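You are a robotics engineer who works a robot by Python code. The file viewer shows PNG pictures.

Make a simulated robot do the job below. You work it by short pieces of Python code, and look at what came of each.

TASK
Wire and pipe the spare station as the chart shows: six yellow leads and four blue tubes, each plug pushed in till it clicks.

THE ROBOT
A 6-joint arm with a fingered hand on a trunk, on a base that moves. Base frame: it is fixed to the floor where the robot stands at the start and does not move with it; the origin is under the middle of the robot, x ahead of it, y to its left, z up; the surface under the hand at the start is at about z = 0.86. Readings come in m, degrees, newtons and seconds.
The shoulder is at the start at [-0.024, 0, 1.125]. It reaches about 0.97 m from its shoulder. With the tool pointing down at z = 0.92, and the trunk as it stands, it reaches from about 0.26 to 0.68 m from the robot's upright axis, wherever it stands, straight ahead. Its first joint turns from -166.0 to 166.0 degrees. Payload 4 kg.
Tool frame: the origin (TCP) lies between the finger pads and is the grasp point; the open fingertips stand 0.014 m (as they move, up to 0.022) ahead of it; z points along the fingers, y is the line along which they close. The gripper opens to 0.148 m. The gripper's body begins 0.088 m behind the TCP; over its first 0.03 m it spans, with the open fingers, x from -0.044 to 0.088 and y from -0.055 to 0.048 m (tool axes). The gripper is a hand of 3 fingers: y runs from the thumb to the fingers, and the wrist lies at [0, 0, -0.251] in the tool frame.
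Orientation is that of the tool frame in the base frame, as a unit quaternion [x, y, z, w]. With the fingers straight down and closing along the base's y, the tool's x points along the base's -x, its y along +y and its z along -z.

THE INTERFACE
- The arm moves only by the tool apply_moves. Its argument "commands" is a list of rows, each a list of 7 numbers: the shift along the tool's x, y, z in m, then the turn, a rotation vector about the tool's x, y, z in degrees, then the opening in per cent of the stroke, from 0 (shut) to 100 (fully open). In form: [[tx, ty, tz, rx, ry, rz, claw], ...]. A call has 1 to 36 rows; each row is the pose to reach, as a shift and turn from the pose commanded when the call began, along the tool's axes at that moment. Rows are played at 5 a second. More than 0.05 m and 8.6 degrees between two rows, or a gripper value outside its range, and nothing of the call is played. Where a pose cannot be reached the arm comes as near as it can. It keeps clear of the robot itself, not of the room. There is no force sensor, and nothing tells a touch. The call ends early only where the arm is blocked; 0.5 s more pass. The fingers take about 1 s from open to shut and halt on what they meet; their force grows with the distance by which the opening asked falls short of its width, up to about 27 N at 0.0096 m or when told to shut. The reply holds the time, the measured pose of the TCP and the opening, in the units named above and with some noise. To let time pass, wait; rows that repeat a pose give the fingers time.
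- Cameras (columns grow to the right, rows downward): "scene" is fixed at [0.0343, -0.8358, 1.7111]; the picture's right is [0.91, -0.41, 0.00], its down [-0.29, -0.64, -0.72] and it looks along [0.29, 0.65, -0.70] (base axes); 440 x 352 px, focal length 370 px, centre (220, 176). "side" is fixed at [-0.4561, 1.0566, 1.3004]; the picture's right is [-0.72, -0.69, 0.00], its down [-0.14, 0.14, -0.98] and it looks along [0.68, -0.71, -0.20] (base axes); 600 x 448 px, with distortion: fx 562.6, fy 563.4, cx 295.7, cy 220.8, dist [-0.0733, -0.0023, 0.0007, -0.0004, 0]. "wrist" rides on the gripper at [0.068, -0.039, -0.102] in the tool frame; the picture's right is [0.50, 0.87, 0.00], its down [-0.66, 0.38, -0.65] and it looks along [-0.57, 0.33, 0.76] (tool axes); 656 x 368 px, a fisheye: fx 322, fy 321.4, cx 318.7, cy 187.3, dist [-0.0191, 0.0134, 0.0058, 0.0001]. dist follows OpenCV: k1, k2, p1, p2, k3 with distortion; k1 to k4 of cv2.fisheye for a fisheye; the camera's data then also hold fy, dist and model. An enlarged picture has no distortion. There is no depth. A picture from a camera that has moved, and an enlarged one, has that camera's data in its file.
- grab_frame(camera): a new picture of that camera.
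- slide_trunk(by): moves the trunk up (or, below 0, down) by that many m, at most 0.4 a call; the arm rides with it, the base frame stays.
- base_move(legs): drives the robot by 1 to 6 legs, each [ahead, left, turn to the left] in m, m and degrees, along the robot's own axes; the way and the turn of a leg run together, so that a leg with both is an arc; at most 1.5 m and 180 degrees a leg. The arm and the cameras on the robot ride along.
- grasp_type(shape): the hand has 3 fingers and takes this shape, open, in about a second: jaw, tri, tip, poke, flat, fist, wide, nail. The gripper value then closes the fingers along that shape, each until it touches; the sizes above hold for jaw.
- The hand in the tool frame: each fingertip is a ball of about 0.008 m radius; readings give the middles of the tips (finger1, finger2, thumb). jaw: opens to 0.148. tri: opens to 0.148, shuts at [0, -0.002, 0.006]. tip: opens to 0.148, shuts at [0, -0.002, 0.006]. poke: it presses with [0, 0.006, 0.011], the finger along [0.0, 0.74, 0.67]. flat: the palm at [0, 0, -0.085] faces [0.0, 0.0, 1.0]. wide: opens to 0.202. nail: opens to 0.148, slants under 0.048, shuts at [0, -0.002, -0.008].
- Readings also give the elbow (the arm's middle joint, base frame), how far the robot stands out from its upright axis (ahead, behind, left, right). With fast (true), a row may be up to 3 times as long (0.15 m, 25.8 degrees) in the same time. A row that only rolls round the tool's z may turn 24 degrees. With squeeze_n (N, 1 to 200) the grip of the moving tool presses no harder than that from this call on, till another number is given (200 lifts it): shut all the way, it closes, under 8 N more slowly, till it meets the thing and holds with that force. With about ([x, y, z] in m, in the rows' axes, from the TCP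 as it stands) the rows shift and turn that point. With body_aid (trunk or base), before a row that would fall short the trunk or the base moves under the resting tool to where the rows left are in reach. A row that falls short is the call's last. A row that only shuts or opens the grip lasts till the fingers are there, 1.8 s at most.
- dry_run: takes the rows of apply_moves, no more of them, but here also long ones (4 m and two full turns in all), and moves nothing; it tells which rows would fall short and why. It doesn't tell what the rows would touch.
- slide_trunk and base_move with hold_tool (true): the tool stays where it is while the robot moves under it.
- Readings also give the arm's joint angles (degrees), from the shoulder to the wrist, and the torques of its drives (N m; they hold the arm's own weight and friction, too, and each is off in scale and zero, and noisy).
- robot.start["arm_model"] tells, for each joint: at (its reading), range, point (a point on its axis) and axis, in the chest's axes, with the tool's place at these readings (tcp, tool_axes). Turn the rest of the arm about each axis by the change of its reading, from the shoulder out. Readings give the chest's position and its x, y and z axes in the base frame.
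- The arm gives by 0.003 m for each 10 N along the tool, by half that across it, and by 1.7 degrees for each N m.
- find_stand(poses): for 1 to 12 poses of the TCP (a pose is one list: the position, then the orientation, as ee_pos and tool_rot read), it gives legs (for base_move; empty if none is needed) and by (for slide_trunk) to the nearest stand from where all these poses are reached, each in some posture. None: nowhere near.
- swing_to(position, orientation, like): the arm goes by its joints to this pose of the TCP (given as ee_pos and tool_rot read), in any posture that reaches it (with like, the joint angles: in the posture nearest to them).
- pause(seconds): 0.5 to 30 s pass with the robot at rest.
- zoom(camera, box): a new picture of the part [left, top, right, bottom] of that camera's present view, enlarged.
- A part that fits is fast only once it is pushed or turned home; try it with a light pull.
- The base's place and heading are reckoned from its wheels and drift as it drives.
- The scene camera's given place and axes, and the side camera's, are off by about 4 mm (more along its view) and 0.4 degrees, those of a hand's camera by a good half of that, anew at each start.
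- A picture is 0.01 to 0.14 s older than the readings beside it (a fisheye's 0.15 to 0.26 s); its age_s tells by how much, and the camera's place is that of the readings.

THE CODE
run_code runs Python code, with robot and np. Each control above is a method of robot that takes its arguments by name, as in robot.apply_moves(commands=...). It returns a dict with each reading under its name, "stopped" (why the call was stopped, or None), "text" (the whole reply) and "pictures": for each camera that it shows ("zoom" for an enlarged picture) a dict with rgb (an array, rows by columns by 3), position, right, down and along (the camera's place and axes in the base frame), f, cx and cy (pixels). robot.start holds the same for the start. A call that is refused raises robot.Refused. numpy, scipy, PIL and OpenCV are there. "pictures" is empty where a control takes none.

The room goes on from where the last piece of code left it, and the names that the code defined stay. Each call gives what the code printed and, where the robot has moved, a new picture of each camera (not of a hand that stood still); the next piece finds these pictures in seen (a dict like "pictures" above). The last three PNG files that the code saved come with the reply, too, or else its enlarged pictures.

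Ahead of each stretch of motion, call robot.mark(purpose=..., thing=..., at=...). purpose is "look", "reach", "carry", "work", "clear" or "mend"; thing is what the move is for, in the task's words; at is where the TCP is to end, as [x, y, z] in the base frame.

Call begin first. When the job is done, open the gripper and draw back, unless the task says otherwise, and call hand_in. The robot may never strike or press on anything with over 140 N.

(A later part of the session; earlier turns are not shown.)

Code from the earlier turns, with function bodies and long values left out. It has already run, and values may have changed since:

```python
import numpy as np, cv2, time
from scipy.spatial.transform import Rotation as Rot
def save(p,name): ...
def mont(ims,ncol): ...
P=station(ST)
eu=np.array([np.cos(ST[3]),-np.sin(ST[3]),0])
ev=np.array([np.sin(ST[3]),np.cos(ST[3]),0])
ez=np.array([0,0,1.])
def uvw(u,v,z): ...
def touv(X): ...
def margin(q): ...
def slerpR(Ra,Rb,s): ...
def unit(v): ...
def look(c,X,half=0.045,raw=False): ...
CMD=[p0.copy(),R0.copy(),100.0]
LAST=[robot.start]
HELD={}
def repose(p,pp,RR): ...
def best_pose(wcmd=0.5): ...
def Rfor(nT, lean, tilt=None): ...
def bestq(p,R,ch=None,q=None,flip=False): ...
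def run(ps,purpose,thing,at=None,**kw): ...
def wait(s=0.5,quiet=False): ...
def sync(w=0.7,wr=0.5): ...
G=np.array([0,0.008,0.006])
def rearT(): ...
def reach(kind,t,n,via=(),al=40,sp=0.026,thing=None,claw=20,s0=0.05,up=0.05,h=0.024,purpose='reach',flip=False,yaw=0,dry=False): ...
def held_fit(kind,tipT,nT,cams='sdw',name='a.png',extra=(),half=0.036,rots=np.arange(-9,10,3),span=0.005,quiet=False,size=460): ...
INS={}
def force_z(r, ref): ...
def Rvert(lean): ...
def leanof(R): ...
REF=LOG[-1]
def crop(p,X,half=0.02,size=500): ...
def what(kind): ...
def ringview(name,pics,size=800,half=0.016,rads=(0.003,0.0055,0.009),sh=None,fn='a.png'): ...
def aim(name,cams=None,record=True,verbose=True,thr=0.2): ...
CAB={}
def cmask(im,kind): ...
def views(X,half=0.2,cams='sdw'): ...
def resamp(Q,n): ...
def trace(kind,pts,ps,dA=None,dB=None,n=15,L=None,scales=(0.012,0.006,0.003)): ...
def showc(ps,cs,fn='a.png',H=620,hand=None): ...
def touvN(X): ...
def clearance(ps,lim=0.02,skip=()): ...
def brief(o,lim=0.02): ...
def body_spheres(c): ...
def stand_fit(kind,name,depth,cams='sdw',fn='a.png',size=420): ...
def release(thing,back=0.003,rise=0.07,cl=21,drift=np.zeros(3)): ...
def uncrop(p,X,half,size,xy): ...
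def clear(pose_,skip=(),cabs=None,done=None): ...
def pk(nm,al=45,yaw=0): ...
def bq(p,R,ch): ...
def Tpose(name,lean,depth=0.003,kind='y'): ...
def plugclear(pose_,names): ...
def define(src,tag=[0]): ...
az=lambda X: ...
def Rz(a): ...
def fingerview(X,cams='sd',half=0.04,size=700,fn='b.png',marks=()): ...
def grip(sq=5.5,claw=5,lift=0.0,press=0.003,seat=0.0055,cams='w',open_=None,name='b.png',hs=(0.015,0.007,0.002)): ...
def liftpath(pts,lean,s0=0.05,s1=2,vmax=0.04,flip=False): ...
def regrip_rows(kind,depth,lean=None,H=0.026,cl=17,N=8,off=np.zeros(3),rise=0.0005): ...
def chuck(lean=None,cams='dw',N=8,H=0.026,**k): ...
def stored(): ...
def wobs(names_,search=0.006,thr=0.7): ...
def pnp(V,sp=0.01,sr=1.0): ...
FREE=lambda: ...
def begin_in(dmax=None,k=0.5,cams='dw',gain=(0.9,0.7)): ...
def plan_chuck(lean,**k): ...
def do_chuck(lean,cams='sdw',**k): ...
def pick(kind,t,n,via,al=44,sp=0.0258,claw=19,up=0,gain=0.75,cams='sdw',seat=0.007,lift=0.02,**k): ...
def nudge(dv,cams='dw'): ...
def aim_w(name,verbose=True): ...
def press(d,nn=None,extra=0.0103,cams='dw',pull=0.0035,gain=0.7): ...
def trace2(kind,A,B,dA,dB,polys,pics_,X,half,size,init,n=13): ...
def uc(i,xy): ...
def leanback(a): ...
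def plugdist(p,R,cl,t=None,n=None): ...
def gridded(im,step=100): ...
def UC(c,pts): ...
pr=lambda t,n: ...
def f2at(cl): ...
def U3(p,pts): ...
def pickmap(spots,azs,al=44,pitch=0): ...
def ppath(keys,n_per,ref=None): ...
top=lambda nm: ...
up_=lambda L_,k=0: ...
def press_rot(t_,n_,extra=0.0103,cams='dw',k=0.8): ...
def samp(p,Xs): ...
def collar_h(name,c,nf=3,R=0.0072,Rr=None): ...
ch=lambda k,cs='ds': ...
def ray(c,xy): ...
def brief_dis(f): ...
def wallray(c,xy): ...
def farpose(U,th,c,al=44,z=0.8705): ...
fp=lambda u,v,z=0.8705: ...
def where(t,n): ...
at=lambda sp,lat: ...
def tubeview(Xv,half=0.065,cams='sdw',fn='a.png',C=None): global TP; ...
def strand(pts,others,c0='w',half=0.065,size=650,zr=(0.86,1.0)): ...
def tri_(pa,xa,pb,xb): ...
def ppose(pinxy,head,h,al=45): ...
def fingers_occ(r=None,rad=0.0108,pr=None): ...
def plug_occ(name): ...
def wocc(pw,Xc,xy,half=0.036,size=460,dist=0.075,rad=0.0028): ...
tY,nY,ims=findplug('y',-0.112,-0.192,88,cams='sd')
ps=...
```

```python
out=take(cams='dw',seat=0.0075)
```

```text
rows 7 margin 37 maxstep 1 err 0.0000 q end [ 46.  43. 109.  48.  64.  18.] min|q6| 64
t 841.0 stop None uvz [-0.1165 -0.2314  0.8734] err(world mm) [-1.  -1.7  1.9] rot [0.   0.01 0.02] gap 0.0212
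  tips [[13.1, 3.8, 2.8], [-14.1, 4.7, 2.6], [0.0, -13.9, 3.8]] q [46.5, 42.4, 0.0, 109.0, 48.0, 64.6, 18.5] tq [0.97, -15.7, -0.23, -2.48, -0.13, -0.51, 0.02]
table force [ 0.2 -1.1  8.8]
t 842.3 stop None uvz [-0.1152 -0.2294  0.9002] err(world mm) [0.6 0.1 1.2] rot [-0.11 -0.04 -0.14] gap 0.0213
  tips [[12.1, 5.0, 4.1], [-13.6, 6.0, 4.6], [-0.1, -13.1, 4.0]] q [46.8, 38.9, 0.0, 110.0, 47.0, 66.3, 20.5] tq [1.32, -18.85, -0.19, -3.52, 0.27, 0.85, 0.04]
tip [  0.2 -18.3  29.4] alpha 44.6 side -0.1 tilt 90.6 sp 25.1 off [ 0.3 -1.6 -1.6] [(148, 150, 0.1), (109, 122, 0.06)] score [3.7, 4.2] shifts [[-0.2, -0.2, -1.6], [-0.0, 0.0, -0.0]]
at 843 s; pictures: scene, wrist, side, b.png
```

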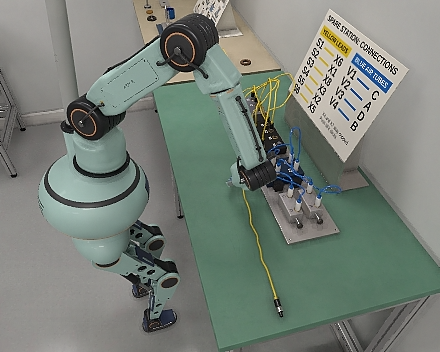

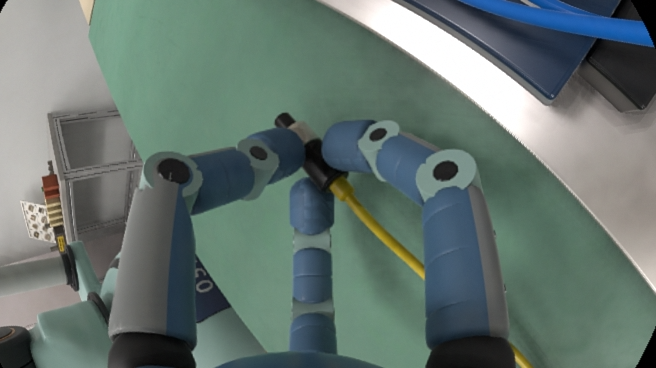

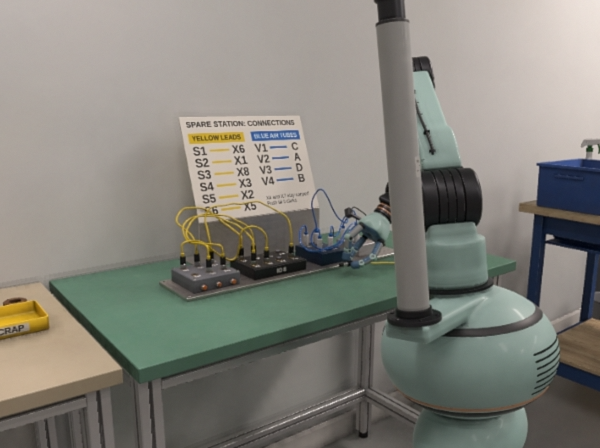

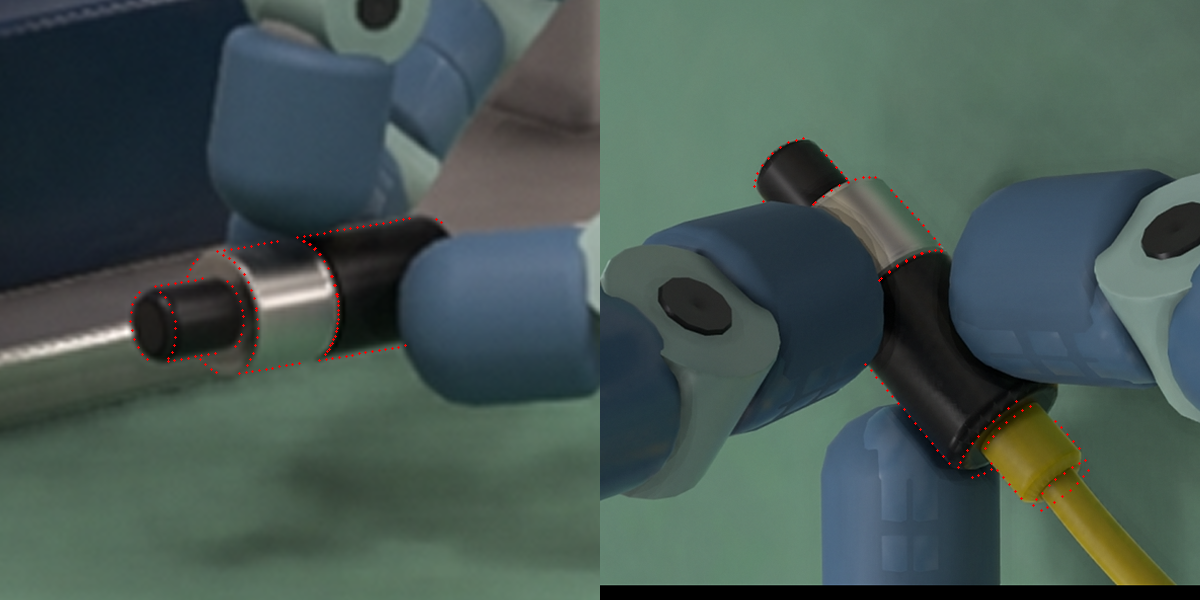

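```python
leans('S4',[105,115,125],[100,110,118])
Rf=Rfor(HELD['n'],115); R0=CMD[1].copy(); print(touv(CMD[0]+CMD[1]@rearT()).round(3))
keys=[(uvw(-0.125,-0.14,0.905),slerpR(R0,Rf,0.06)),(uvw(-0.128,0.02,0.93),slerpR(R0,Rf,0.25)),(uvw(-0.112,0.14,0.965),slerpR(R0,Rf,0.62)),(uvw(-0.05,0.18,0.992),slerpR(R0,Rf,0.93))]
ps=carryk('S4',115,keys,h=0.008,above=0.022,back=0.008,dry=True)
```

```text
lean 105 ([-37.0, 54.0, 64.0, -41.0, 85.0, 136.0], 30) S 7 pS5 20
lean 115 ([-38.0, 50.0, 73.0, -47.0, 77.0, 134.0], 38) S 7 pS5 18
lean 125 ([-39.0, 46.0, 82.0, -52.0, 70.0, 133.0], 39) S 7 pS5 16 cS5 22
chuck 100 cS1 -4 cS5 -1 cX5 9 pS1 13 cX1 13 pS5 14 S 15 pS2 20 | high cS1 -5 cS5 -1 cX5 10
chuck 110 cS1 -4 cS5 7 pS1 9 pS5 9 S 15 cX5 16 cX1 19 | high cS1 -3 cS5 7 pS5 10
chuck 118 cS1 -2 pS5 4 pS1 7 cS5 10 S 15 | high cS1 1 pS5 6 cS5 10
[-0.117 -0.246  0.891]
rows 23 margin 15 maxstep 13 err 0.0000 q end [-38.  49.  73. -46.  78. 134.] min|q6| 23
clear mm(row): S 7(22) pS5 20(22)
forearm mm(row):  | last elbow [-0.269  0.111  1.309] wrist [-0.079  0.336  1.125]
0 tip [-0.115 -0.179  0.893] nose az 86 pitch -0 hand lean 265/45 low 0.882 cam [-0.049 -0.266  1.008]
3 tip [-0.123 -0.077  0.902] nose az 87 pitch -6 hand lean 265/40 low 0.894 cam [-0.057 -0.151  1.026]
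6 tip [-0.128  0.024  0.909] nose az 89 pitch -15 hand lean 264/31 low 0.906 cam [-0.063 -0.026  1.045]
9 tip [-0.128  0.093  0.913] nose az 91 pitch -28 hand lean 258/18 low 0.918 cam [-0.067  0.078  1.06 ]
12 tip [-0.126  0.129  0.917] nose az 93 pitch -37 hand lean 240/10 low 0.926 cam [-0.07   0.141  1.065]
15 tip [-0.115  0.168  0.924] nose az 96 pitch -55 hand lean 134/12 low 0.938 cam [-0.07   0.229  1.064]
18 tip [-0.074  0.185  0.94 ] nose az 99 pitch -76 hand lean 117/31 low 0.953 cam [-0.045  0.296  1.051]
21 tip [-0.002  0.17   0.923] nose az -80 pitch -90 hand lean 115/45 low 0.933 cam [0.015 0.305 1.005]
22 tip [0.    0.17  0.913] nose az 106 pitch -90 hand lean 115/45 low 0.923 cam [0.017 0.305 0.995]
at 843 s; pictures: none, as the robot has not moved
```

```python
r=carryk('S4',115,keys,h=0.008,above=0.022,back=0.008,cams='sdw')
ps=views(uvw(-0.05,0.02,0.92),0.25,cams='sd'); showc(ps,[],fn='b.png',H=700)
```

```text
rows 23 margin 15 maxstep 13 err 0.0000 q end [-38.  49.  73. -46.  78. 134.] min|q6| 23
t 849.7 stop None uvz [-0.0045  0.1761  0.9461] err(world mm) [-1.1 -0.6 -0.2] rot [ 0.05 -0.27 -0.23] gap 0.0213
  tips [[12.6, 5.5, 4.0], [-13.6, 6.0, 4.6], [-0.1, -13.1, 4.0]] q [-38.0, 48.8, 0.0, 73.6, -46.4, 78.3, 134.0] tq [-2.47, -23.23, -0.02, -6.37, -0.68, 0.46, 0.08]
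tip [  0.1 -21.   27.8] alpha 51.4 side 0.5 tilt 6.8 sp 26.2 off [-0.2 -0.7 -0.8] [(153, 160, 0.01), (116, 116, 0.09), (116, 120, 0.08)] score [4.2, 4.3, 4.2] shifts [[0.6, 0.1, -0.1], [-0.7, -0.7, 0.9], [-0.0, -0.0, -0.0]]
[('s', 0.69, [-0.1, 0.1, 0.0], [-0.6, 2.8, 7.0]), ('d', 0.84, [0.0, 0.0, -0.1], [-2.0, 2.0, 8.0]), ('w', 0.69, [-0.5, 0.8, -0.9], [-0.9, 2.0, 8.0])]
tip - socket (u,v,z mm) [-1.39  1.32  7.74] sd [0.1  0.12 0.1 ]
at 850 s; pictures: scene, wrist, side, a.png, b.png
```

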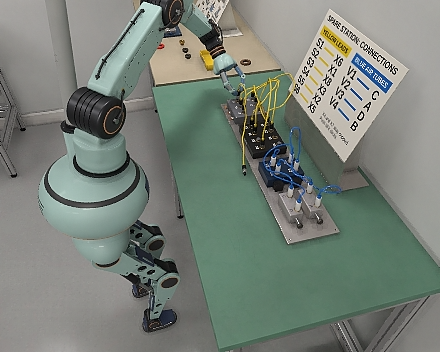

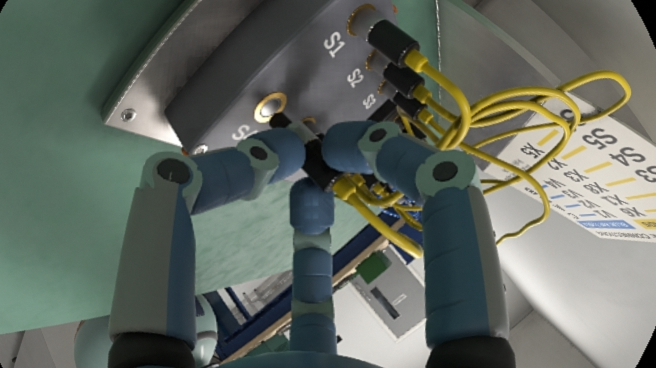

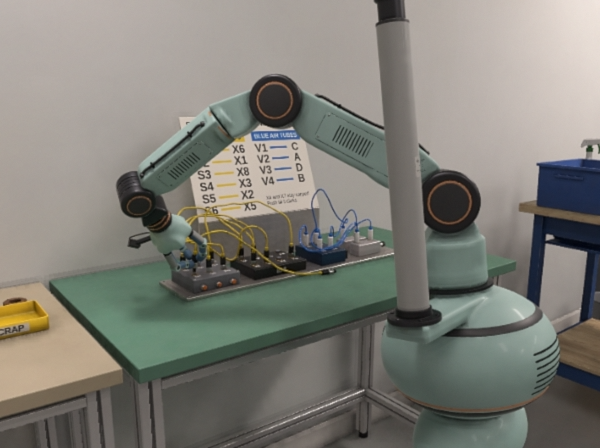

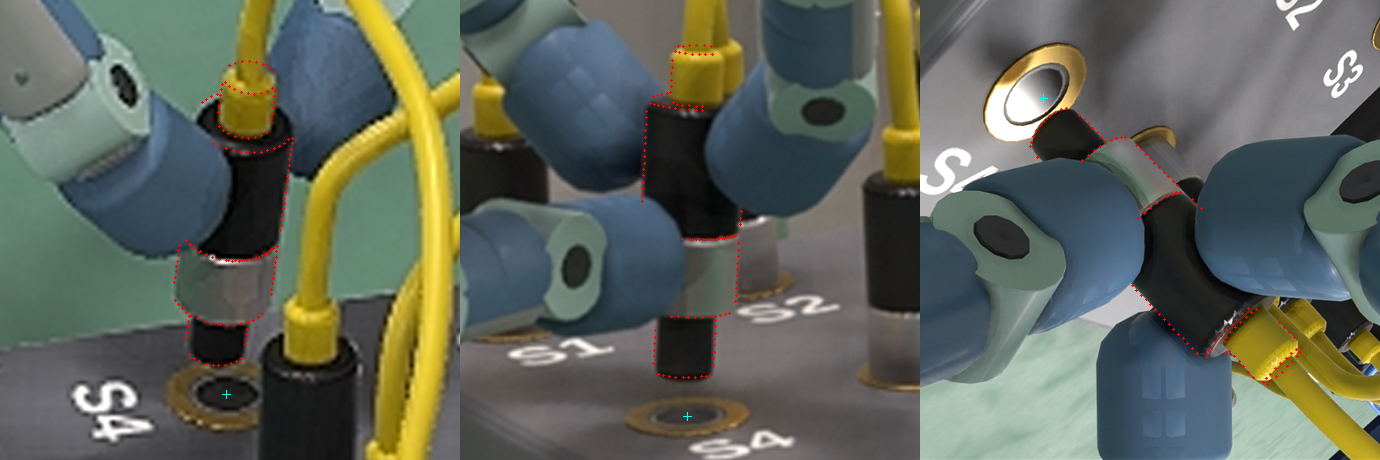

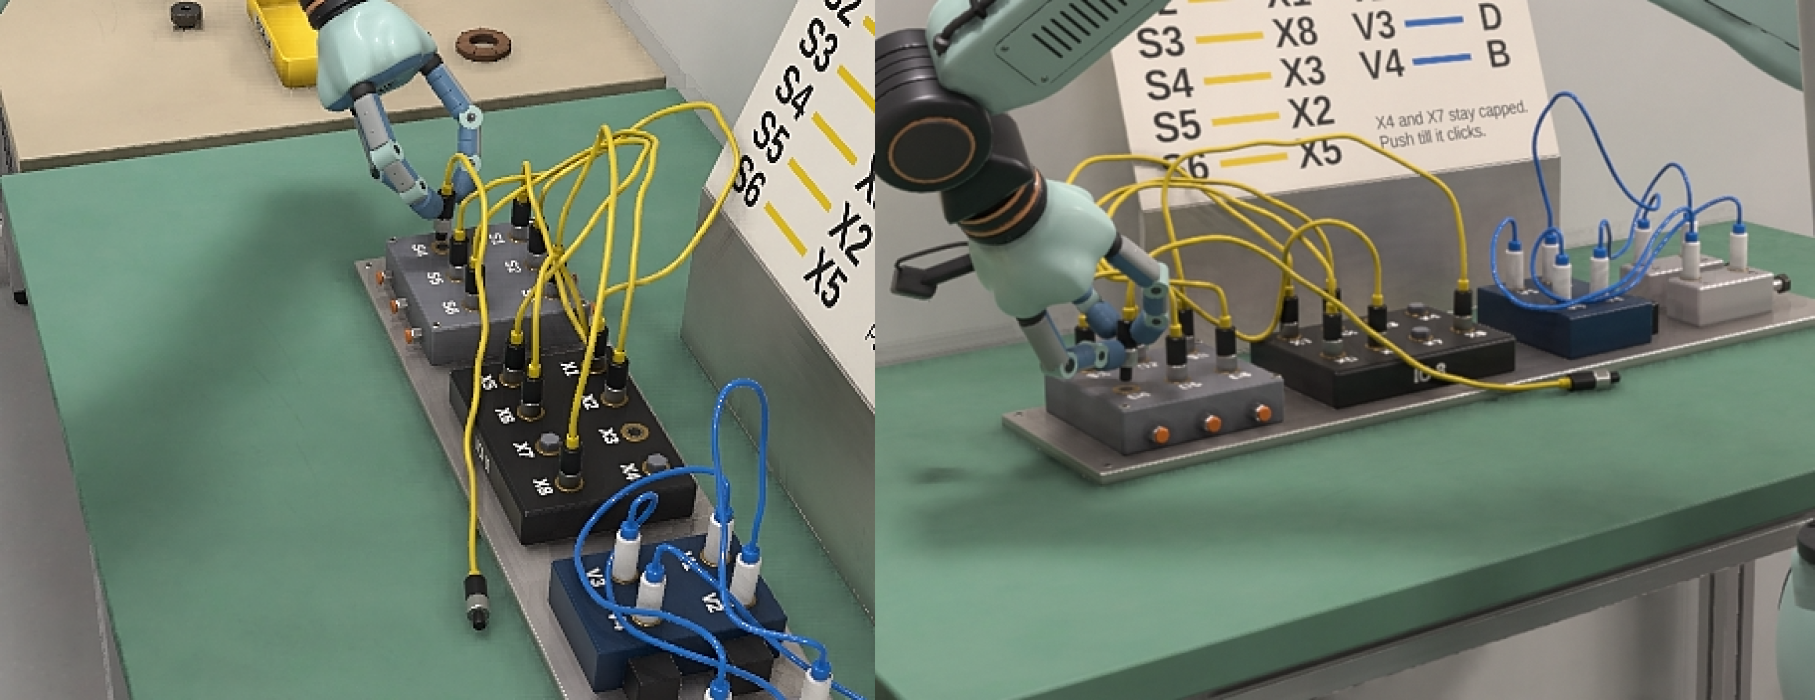

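```python
leans('S4',[115],[])
square(h=0.003,cams='sdw',k=0.8)
```

```text
lean 115 ([-39.0, 54.0, 69.0, -50.0, 84.0, 136.0], 31) S 6 pS5 19
rows 2 margin 32 maxstep 3 err 0.0000 q end [-39.  53.  70. -50.  83. 135.] min|q6| 81
t 851.1 stop None uvz [-0.0045  0.1789  0.9415] err(world mm) [-1.1  0.7  0.6] rot [ 0.26 -0.1   0.26] gap 0.0213
  tips [[12.6, 5.5, 4.0], [-13.6, 6.0, 4.6], [-0.1, -13.1, 4.0]] q [-39.3, 52.2, 0.0, 71.0, -49.6, 82.3, 135.3] tq [-2.26, -23.28, -0.09, -6.41, -0.71, 0.61, 0.04]
tip [  0.2 -21.1  27.6] alpha 52.0 side 0.7 tilt 2.1 sp 26.3 off [-0.2 -0.6 -0.7] [(162, 166, 0.01), (114, 117, 0.1), (114, 119, 0.06)] score [4.4, 4.0, 4.0] shifts [[1.0, -0.1, -0.3], [-0.5, -0.5, 0.8], [-0.0, -0.0, -0.0]]
[('s', 0.52, [-0.2, 0.1, 0.0], [0.9, 2.0, 2.3]), ('d', 0.76, [-0.0, 0.0, -0.1], [-0.8, 1.8, 3.6]), ('w', 0.76, [-0.8, 0.5, -0.5], [0.5, 1.8, 3.1])]
tip - socket (u,v,z mm) [0.14 1.16 2.99] sd [0.12 0.15 0.12]
at 852 s; pictures: scene, wrist, side, a.png
```

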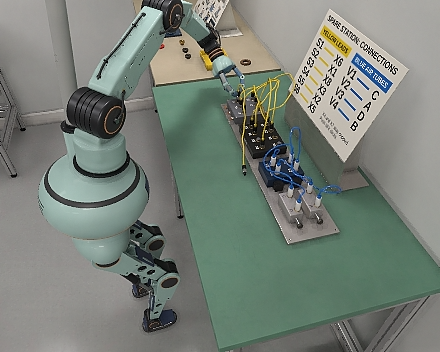

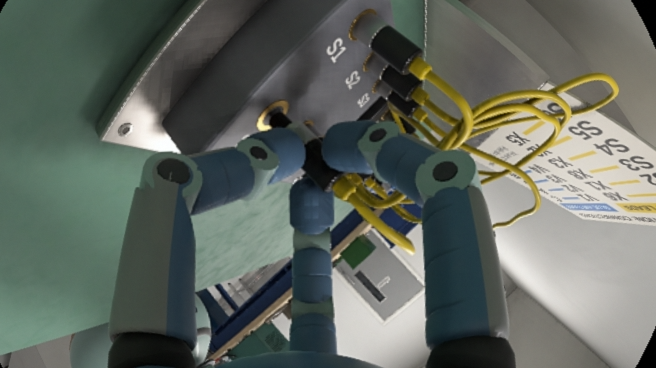

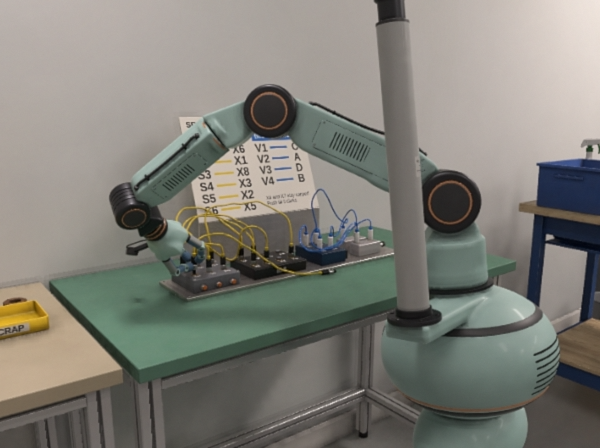

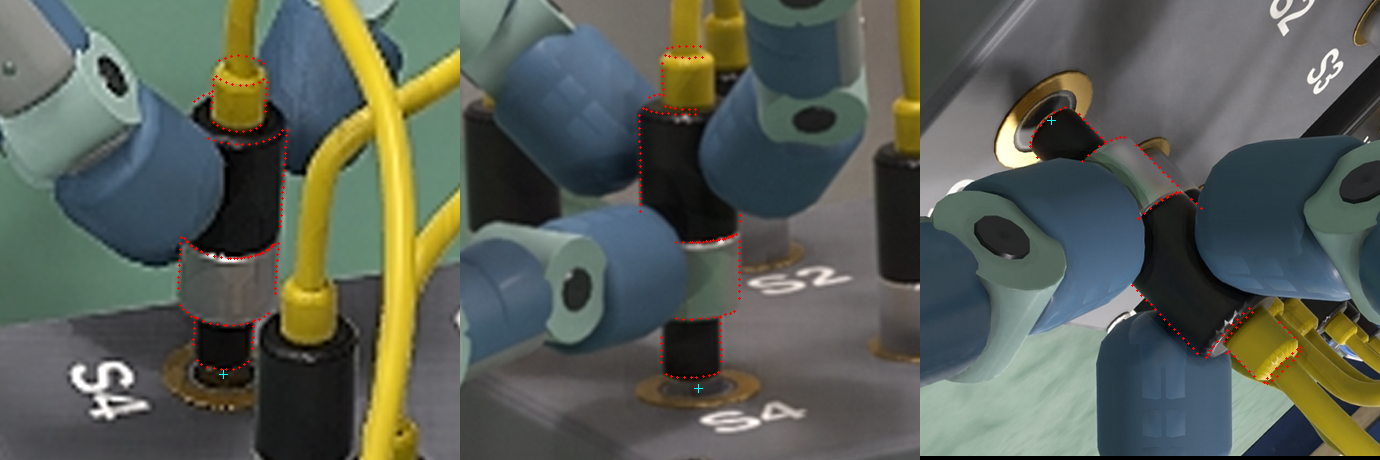

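```python
d,nn=begin_in(dmax=0.0063,cams='sdw',k=0.7,gain=(0.92,0.92))
```

```text
rows 7 margin 31 maxstep 1 err 0.0000 q end [-39.  54.  70. -50.  83. 136.] min|q6| 83
t 853.1 stop None uvz [-0.0035  0.178   0.9324] err(world mm) [ 0.4 -0.5  0.9] rot [-0.01  0.2   0.14] gap 0.0213
  tips [[12.6, 5.5, 4.0], [-13.6, 6.0, 4.6], [-0.1, -13.1, 4.0]] q [-39.4, 54.0, 0.0, 69.8, -50.4, 83.3, 135.5] tq [-2.58, -21.88, -0.02, -5.55, -0.12, 0.33, 0.07]
force [ 0.4 -0.7  2.3]
tip [  1.  -19.   24.5] alpha 56.9 side 2.1 tilt 5.7 sp 22.7 off [-0.2  0.4  0.7] [(163, 169, 0.02), (110, 117, 0.01), (128, 132, 0.08)] score [3.6, 4.3, 4.1] shifts [[0.7, 0.4, 0.4], [-0.3, -0.9, 1.3], [-0.0, -0.0, -0.0]]
[('s', 0.56, [-0.3, 0.1, -0.1], [1.2, 2.3, -2.3]), ('d', 0.48, [-0.5, -0.5, -0.3], [0.4, 1.5, -1.2]), ('w', 0.45, [-0.2, 0.5, -1.0], [0.4, 1.4, -1.8])]
tip - socket (u,v,z mm) [ 0.39  1.43 -1.55] sd [0.2  0.25 0.19]
depth 1.52 top leans (u,v deg) [ 1.1 -3.7] [(167, 171, 0.02), (108, 114, 0.02), (121, 125, 0.06)] [[-0.0, -0.0, -0.0], [0.0, 0.0, 0.0], [-0.2, -0.2, -1.5]]
at 856 s; pictures: scene, wrist, side, a.png
```

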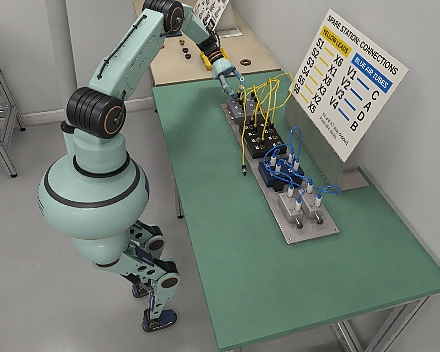

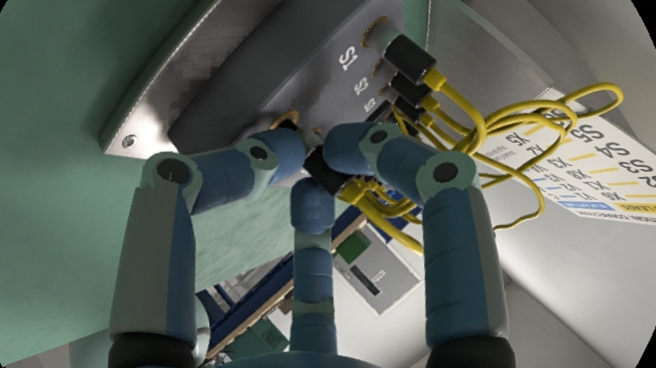

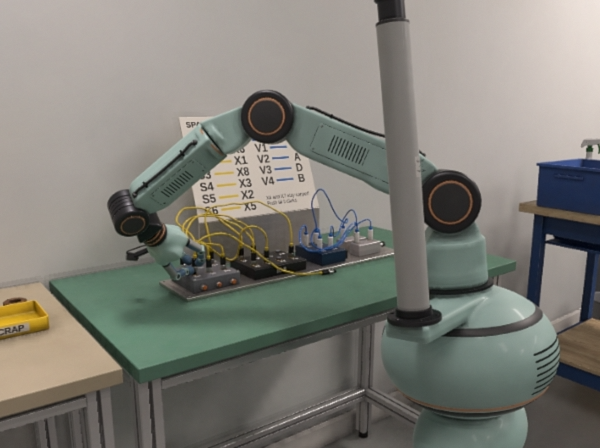

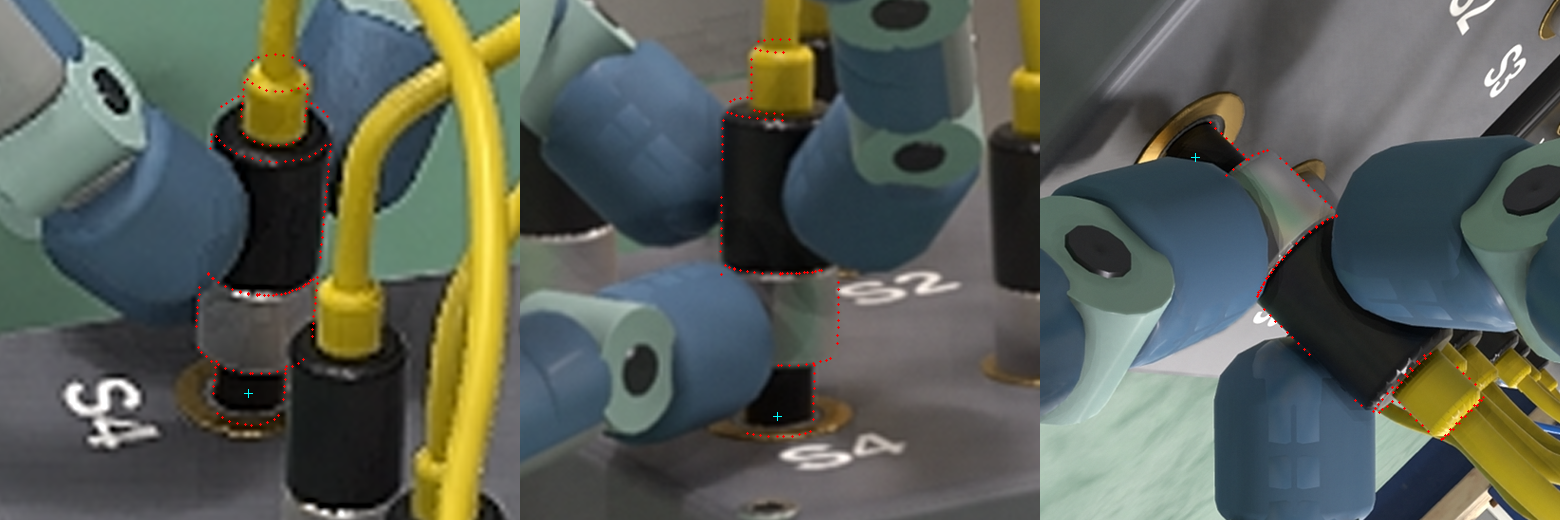

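```python
X=P['S4']+ez*0.006
ims=[]
for c in 'sdw':
    p=look(c,X,0.03)
    if c=='w': p=repose(p,*best_pose(0.6))
    im=crop(p,X,0.016,640).copy(); ims.append(np.clip((im/255.)**0.7*255,0,255).astype(np.uint8))
save(mont(ims,3),'a.png')
for c in 'ds':
    try: print(c,collar_h('S4',c), collar_h('S5',c))
    except Exception as e: print(e)
```

```text
d (np.float64(8.633333333333335), np.float64(10.633333333333333), np.float64(8.883820993948095)) (np.float64(11.9), np.float64(10.433333333333334), np.float64(12.087785539590662))
s (np.float64(8.75), np.float64(9.983333333333336), np.float64(8.86642473513561)) (np.float64(12.35), np.float64(10.149999999999999), np.float64(12.579105068888362))
at 860 s; pictures: a.png
```

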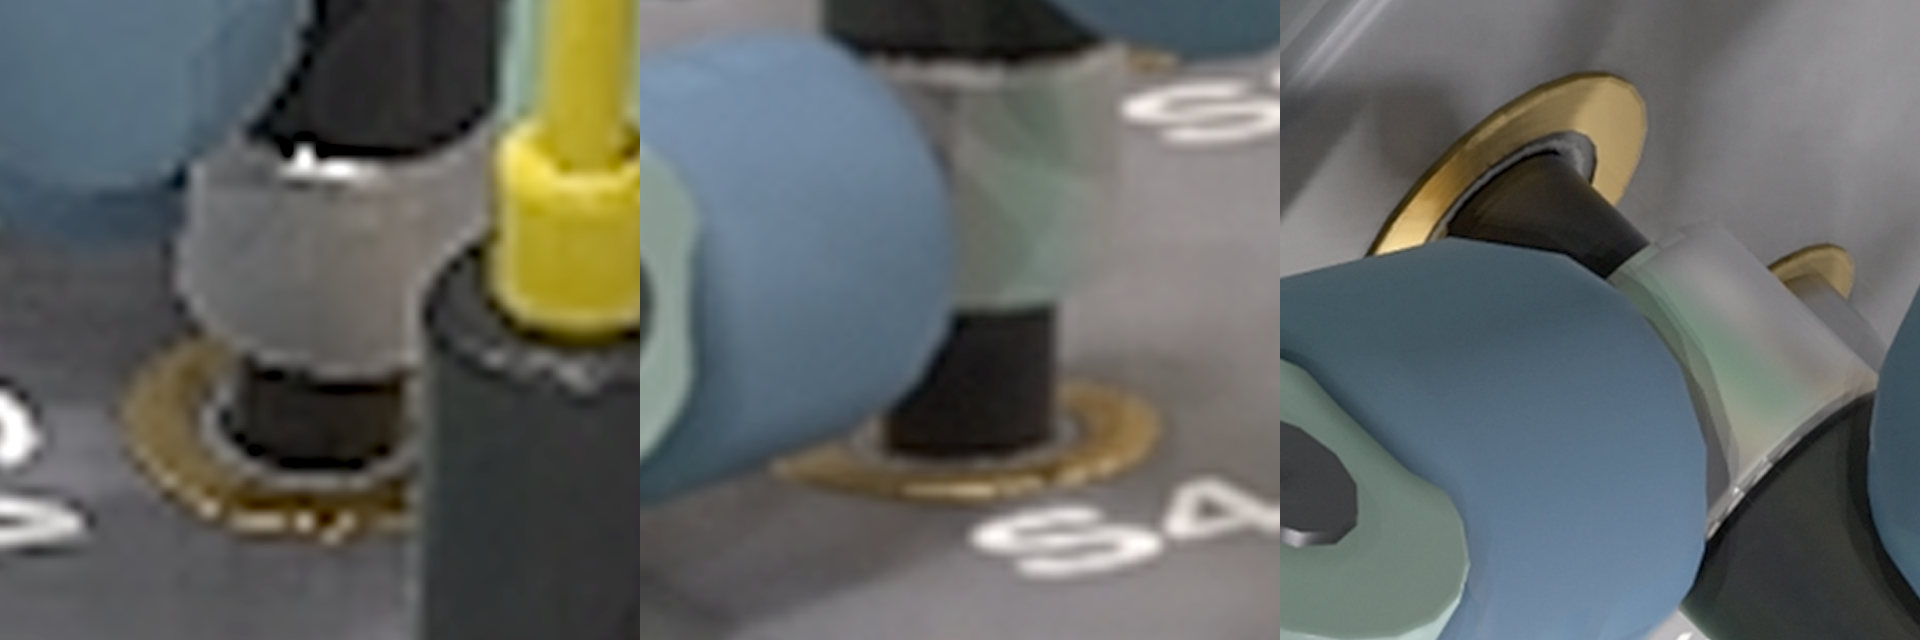

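```python
p0,R0=CMD[0].copy(),CMD[1].copy(); g=p0+R0@G; Rv=Rvert(110)
tot=np.degrees(Rot.from_matrix(Rv@R0.T).magnitude()); print(tot)
dl=INS['nn']*[1,1,0]*0.031*0.8; print((np.array([dl@eu,dl@ev])*1000).round(1))
rows=[]
for f_ in (0.2,0.55,0.85,1.0):
    Rk=slerpR(R0,Rv,16/tot*f_); rows.append((g+dl*f_-ez*0.0008*f_-Rk@G,Rk,CMD[2]))
r=run(rows,'work','yellow lead plug into S4'); print('force',force_z(r,REF)); wait(0.5,True); sync(0.25,0.25)
pp,RR=best_pose(0.6); t_=P['S4']-ez*0.0015
held_fit('y',RR.T@(t_-pp),RR.T@(-ez),cams='sdw',name='b.png',extra=[P['S4']],rots=(-3,0,3),span=0.003)
d,nn=stand_fit('y','S4',0.0017,cams='sdw',size=520); INS.update(d=d,nn=nn)
```

```text
51.67261457353182
[-0.5  1.6]
rows 4 margin 34 maxstep 4 err 0.0000 q end [-36.  47.  75. -39.  72. 131.] min|q6| 72
t 863.6 stop None uvz [-0.005   0.1793  0.9338] err(world mm) [-0.9 -1.1  0.4] rot [-0.21 -0.04  0.08] gap 0.0192
  tips [[10.9, 5.3, 4.4], [-11.9, 7.0, 4.0], [0.0, -12.0, 2.9]] q [-35.6, 46.9, 0.0, 74.9, -39.6, 72.1, 130.9] tq [-2.0, -22.18, -0.07, -5.99, -0.29, 0.38, 0.01]
force [-0.5 -0.4  2. ]
tip [-0.  -9.6 30.3] alpha 46.3 side 0.4 tilt 10.7 sp 19.6 off [-0.2  3.8  3.9] [(170, 174, 0.01), (101, 112, 0.1), (93, 102, 0.08)] score [2.2, 3.7, 3.5] shifts [[0.7, -0.3, -0.7], [-0.4, -0.7, -0.1], [-0.0, -0.0, -0.0]]
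depth 0.81 top leans (u,v deg) [ 0.6 -6.2] [(152, 172, 0.1), (101, 116, 0.1), (77, 109, 0.13)] [[0.0, -0.0, -0.0], [0.0, -0.0, 0.0], [-0.8, 0.3, -0.4]]
at 867 s; pictures: scene, wrist, side, b.png, a.png
```

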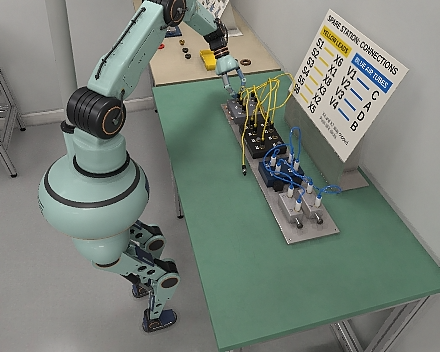

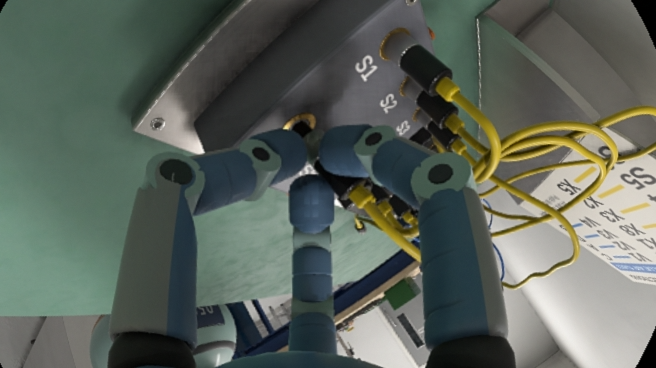

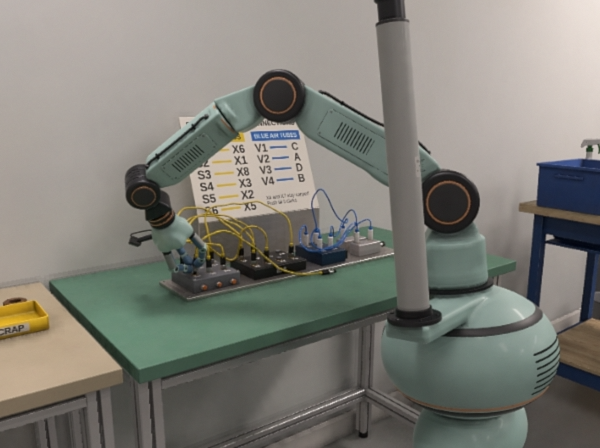

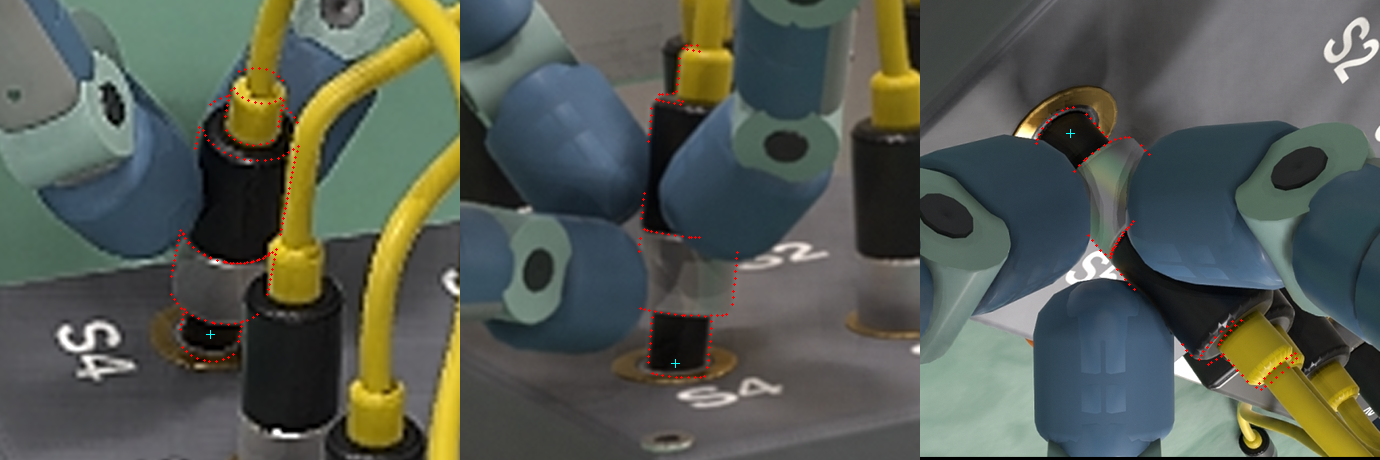

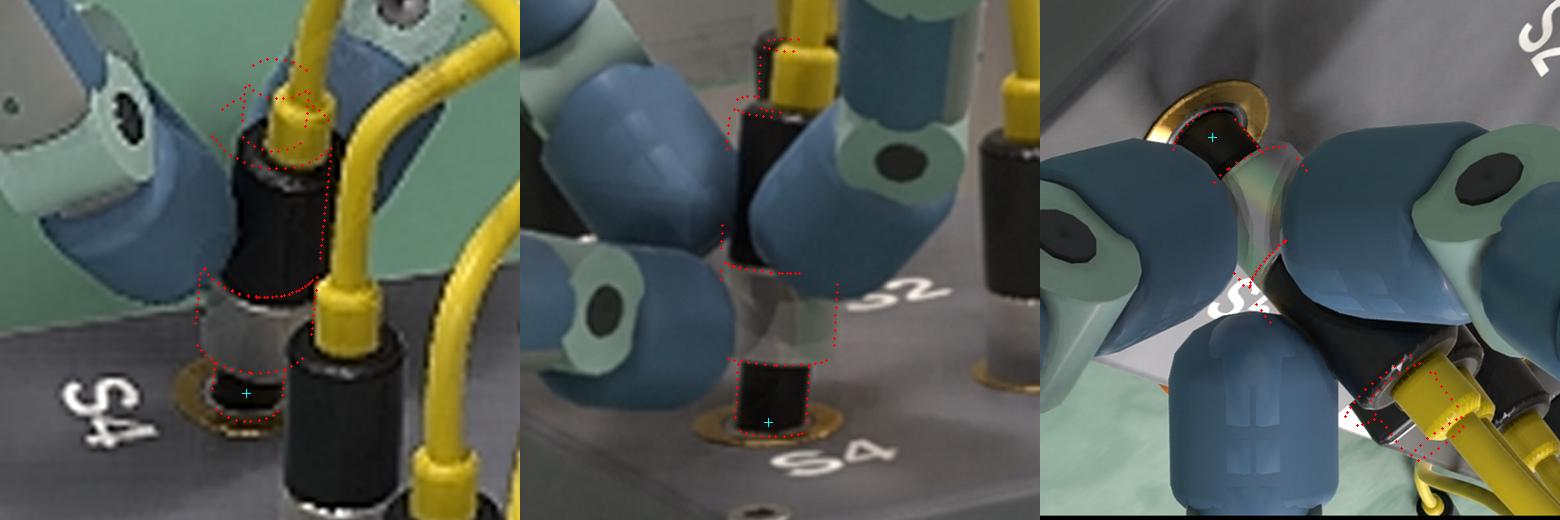

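```python
n0=HELD['nw'].copy()
d,nn=stand_fit('y','S4',0.001,cams='sdw',size=620,n0=n0); INS.update(d=d,nn=nn)
pp,RR=best_pose(0.6); t=P['S4']+nn*d; tT=RR.T@(t-pp); nT=RR.T@nn; s=(tT-G)@nT; print('off',((tT-nT*s-G)*1000).round(1),'sp',(s-0.01)*1000)
print(LAST[0]['fingertips'])
```

```text
depth 1.35 top leans (u,v deg) [  3.5 -10.2] [(176, 177, 0.02), (102, 111, 0.1), (97, 104, 0.1)] [[-0.0, 0.0, 0.0], [0.0, 0.0, -0.0], [-0.9, -0.1, -0.6]]
off [-0.1  4.4  4.7] sp 19.5898903020613
[[0.0109, 0.0053, 0.0044], [-0.0119, 0.007, 0.004], [0.0, -0.012, 0.0029]]
at 869 s; pictures: a.png
```

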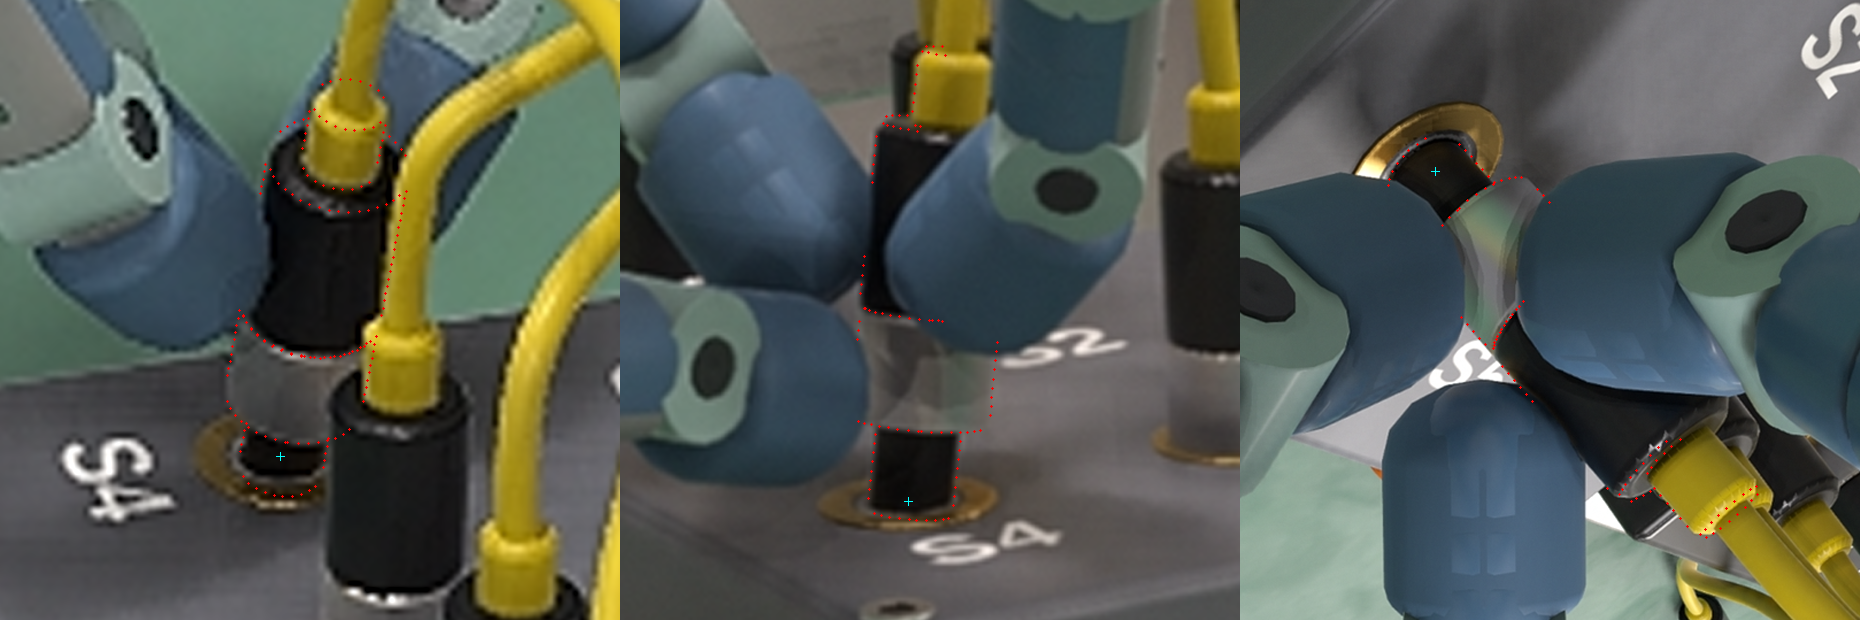

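```python
p0,R0=CMD[0].copy(),CMD[1].copy(); top=unit(-nn*[1,1,0]); Q=P['S4']+nn*d+top*0.0043*0.6
rv=np.cross(nn,-ez); rv=unit(rv)*np.radians(11.3); rows=[]
for f_ in (0.15,0.45,0.8,1.0,1.0):
    Q_=Rot.from_rotvec(rv*f_).as_matrix(); rows.append((Q+Q_@(p0-Q)-ez*0.0004*f_,Q_@R0,CMD[2]))
print(brief(clear(rows[-1])))
r=run(rows,'mend','yellow lead plug into S4'); print('force',force_z(r,REF)); wait(0.5,True); sync(0.25,0.25)
d,nn=stand_fit('y','S4',0.0017,cams='sdw',size=620,n0=-ez+top*(-0.03)); INS.update(d=d,nn=nn)
pp,RR=best_pose(0.6); t=P['S4']+nn*d; tT=RR.T@(t-pp); nT=RR.T@nn; s=(tT-G)@nT; print('off',((tT-nT*s-G)*1000).round(1),'sp',(s-0.01)*1000)
```

```text
S 2
rows 5 margin 33 maxstep 3 err 0.0000 q end [-39.  53.  69. -46.  82. 134.] min|q6| 73
t 872.8 stop None uvz [-0.0074  0.1843  0.9297] err(world mm) [-1.3 -1.1 -0.2] rot [ 0.23  0.19 -0.16] gap 0.0088
  tips [[9.6, 5.4, 5.1], [-10.5, 5.9, 6.0], [-0.6, -11.4, 5.3]] q [-38.8, 53.3, 0.0, 68.5, -45.9, 81.8, 134.2] tq [-2.31, -24.59, -0.12, -5.93, -0.55, 0.6, 0.07]
force [-0.2 -0.6 -0.6]
depth -0.02 top leans (u,v deg) [ 0.9 -7.8] [(143, 181, 0.13), (47, 50, 0.11), (63, 88, 0.12)] [[0.0, -0.0, 0.0], [-0.0, -0.0, -0.0], [1.7, -0.7, -1.4]]
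off [-0.7  5.8  8.2] sp 15.856386787998222
at 873 s; pictures: scene, wrist, side, a.png
```

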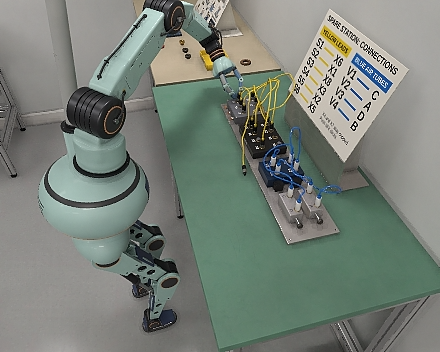

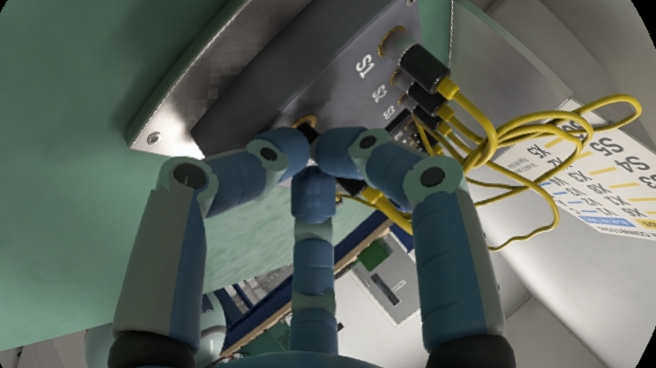

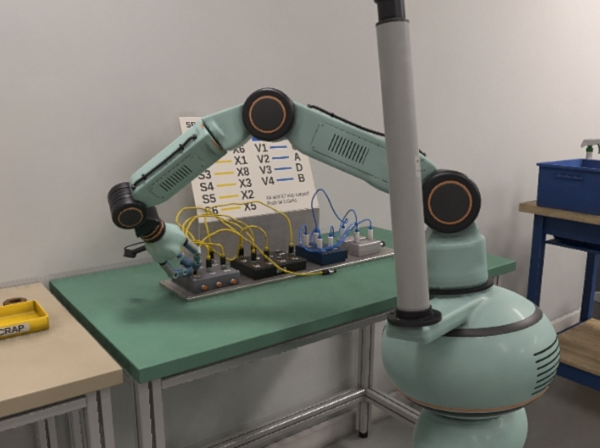

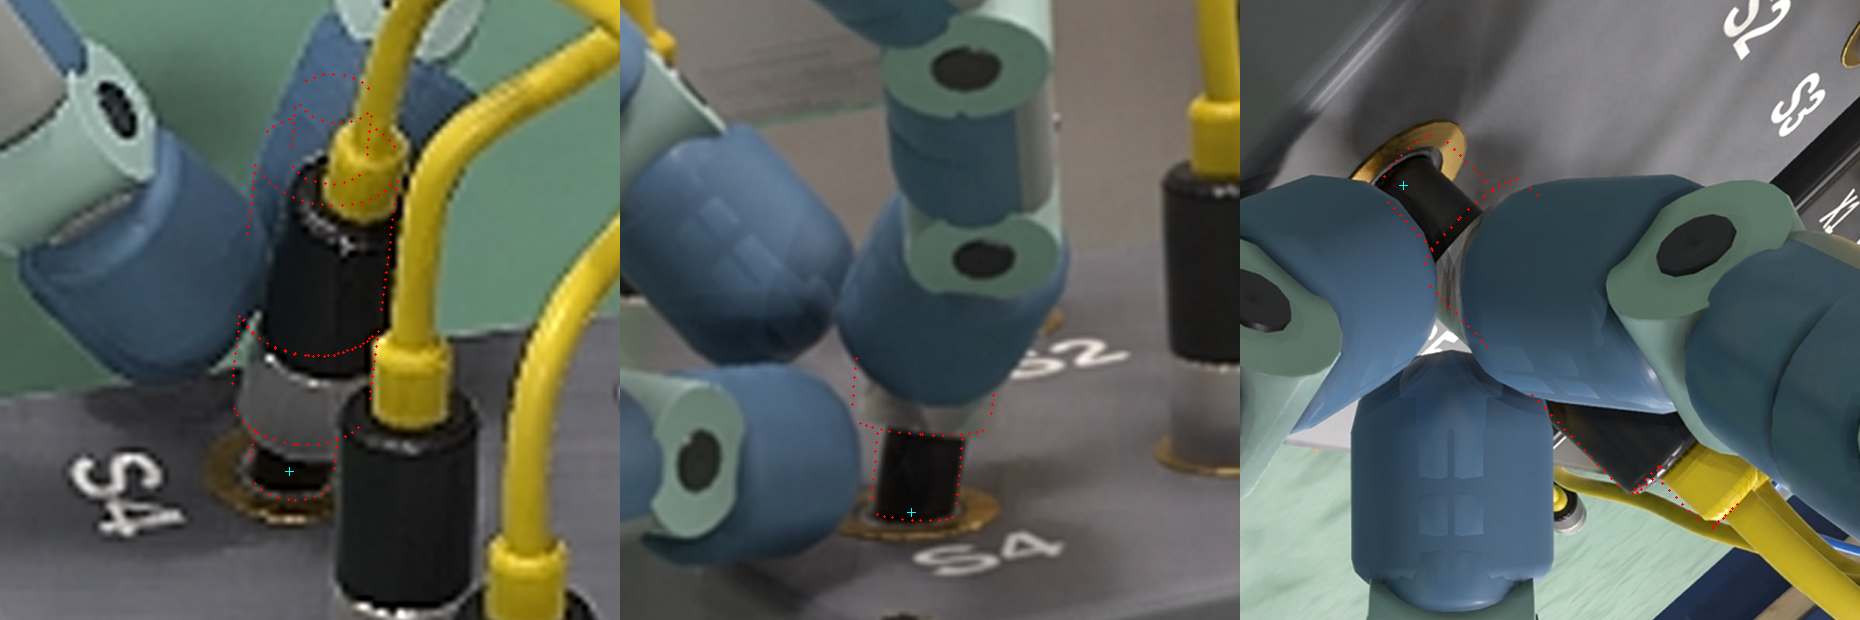

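```python
d,nn=stand_fit('y','S4',0.0005,cams='sdw',size=620,n0=-ez-top*0.29); INS.update(d=d,nn=nn)
pp,RR=best_pose(0.6); t=P['S4']+nn*d; tT=RR.T@(t-pp); nT=RR.T@nn; s=(tT-G)@nT; print('off',((tT-nT*s-G)*1000).round(1),'sp',(s-0.01)*1000)
ps=views(P['S4']+ez*0.05-ev*0.04,0.09,cams='sd'); showc(ps,[],fn='b.png',H=760)
```

```text
depth 0.79 top leans (u,v deg) [  4.  -14.5] [(184, 188, 0.02), (52, 53, 0.09), (59, 72, 0.1)] [[-0.0, 0.0, 0.0], [0.0, 0.0, -0.0], [-1.2, -0.7, -0.7]]
off [-0.5  6.3 11.7] sp 15.142062116572918
at 873 s; pictures: a.png, b.png
```

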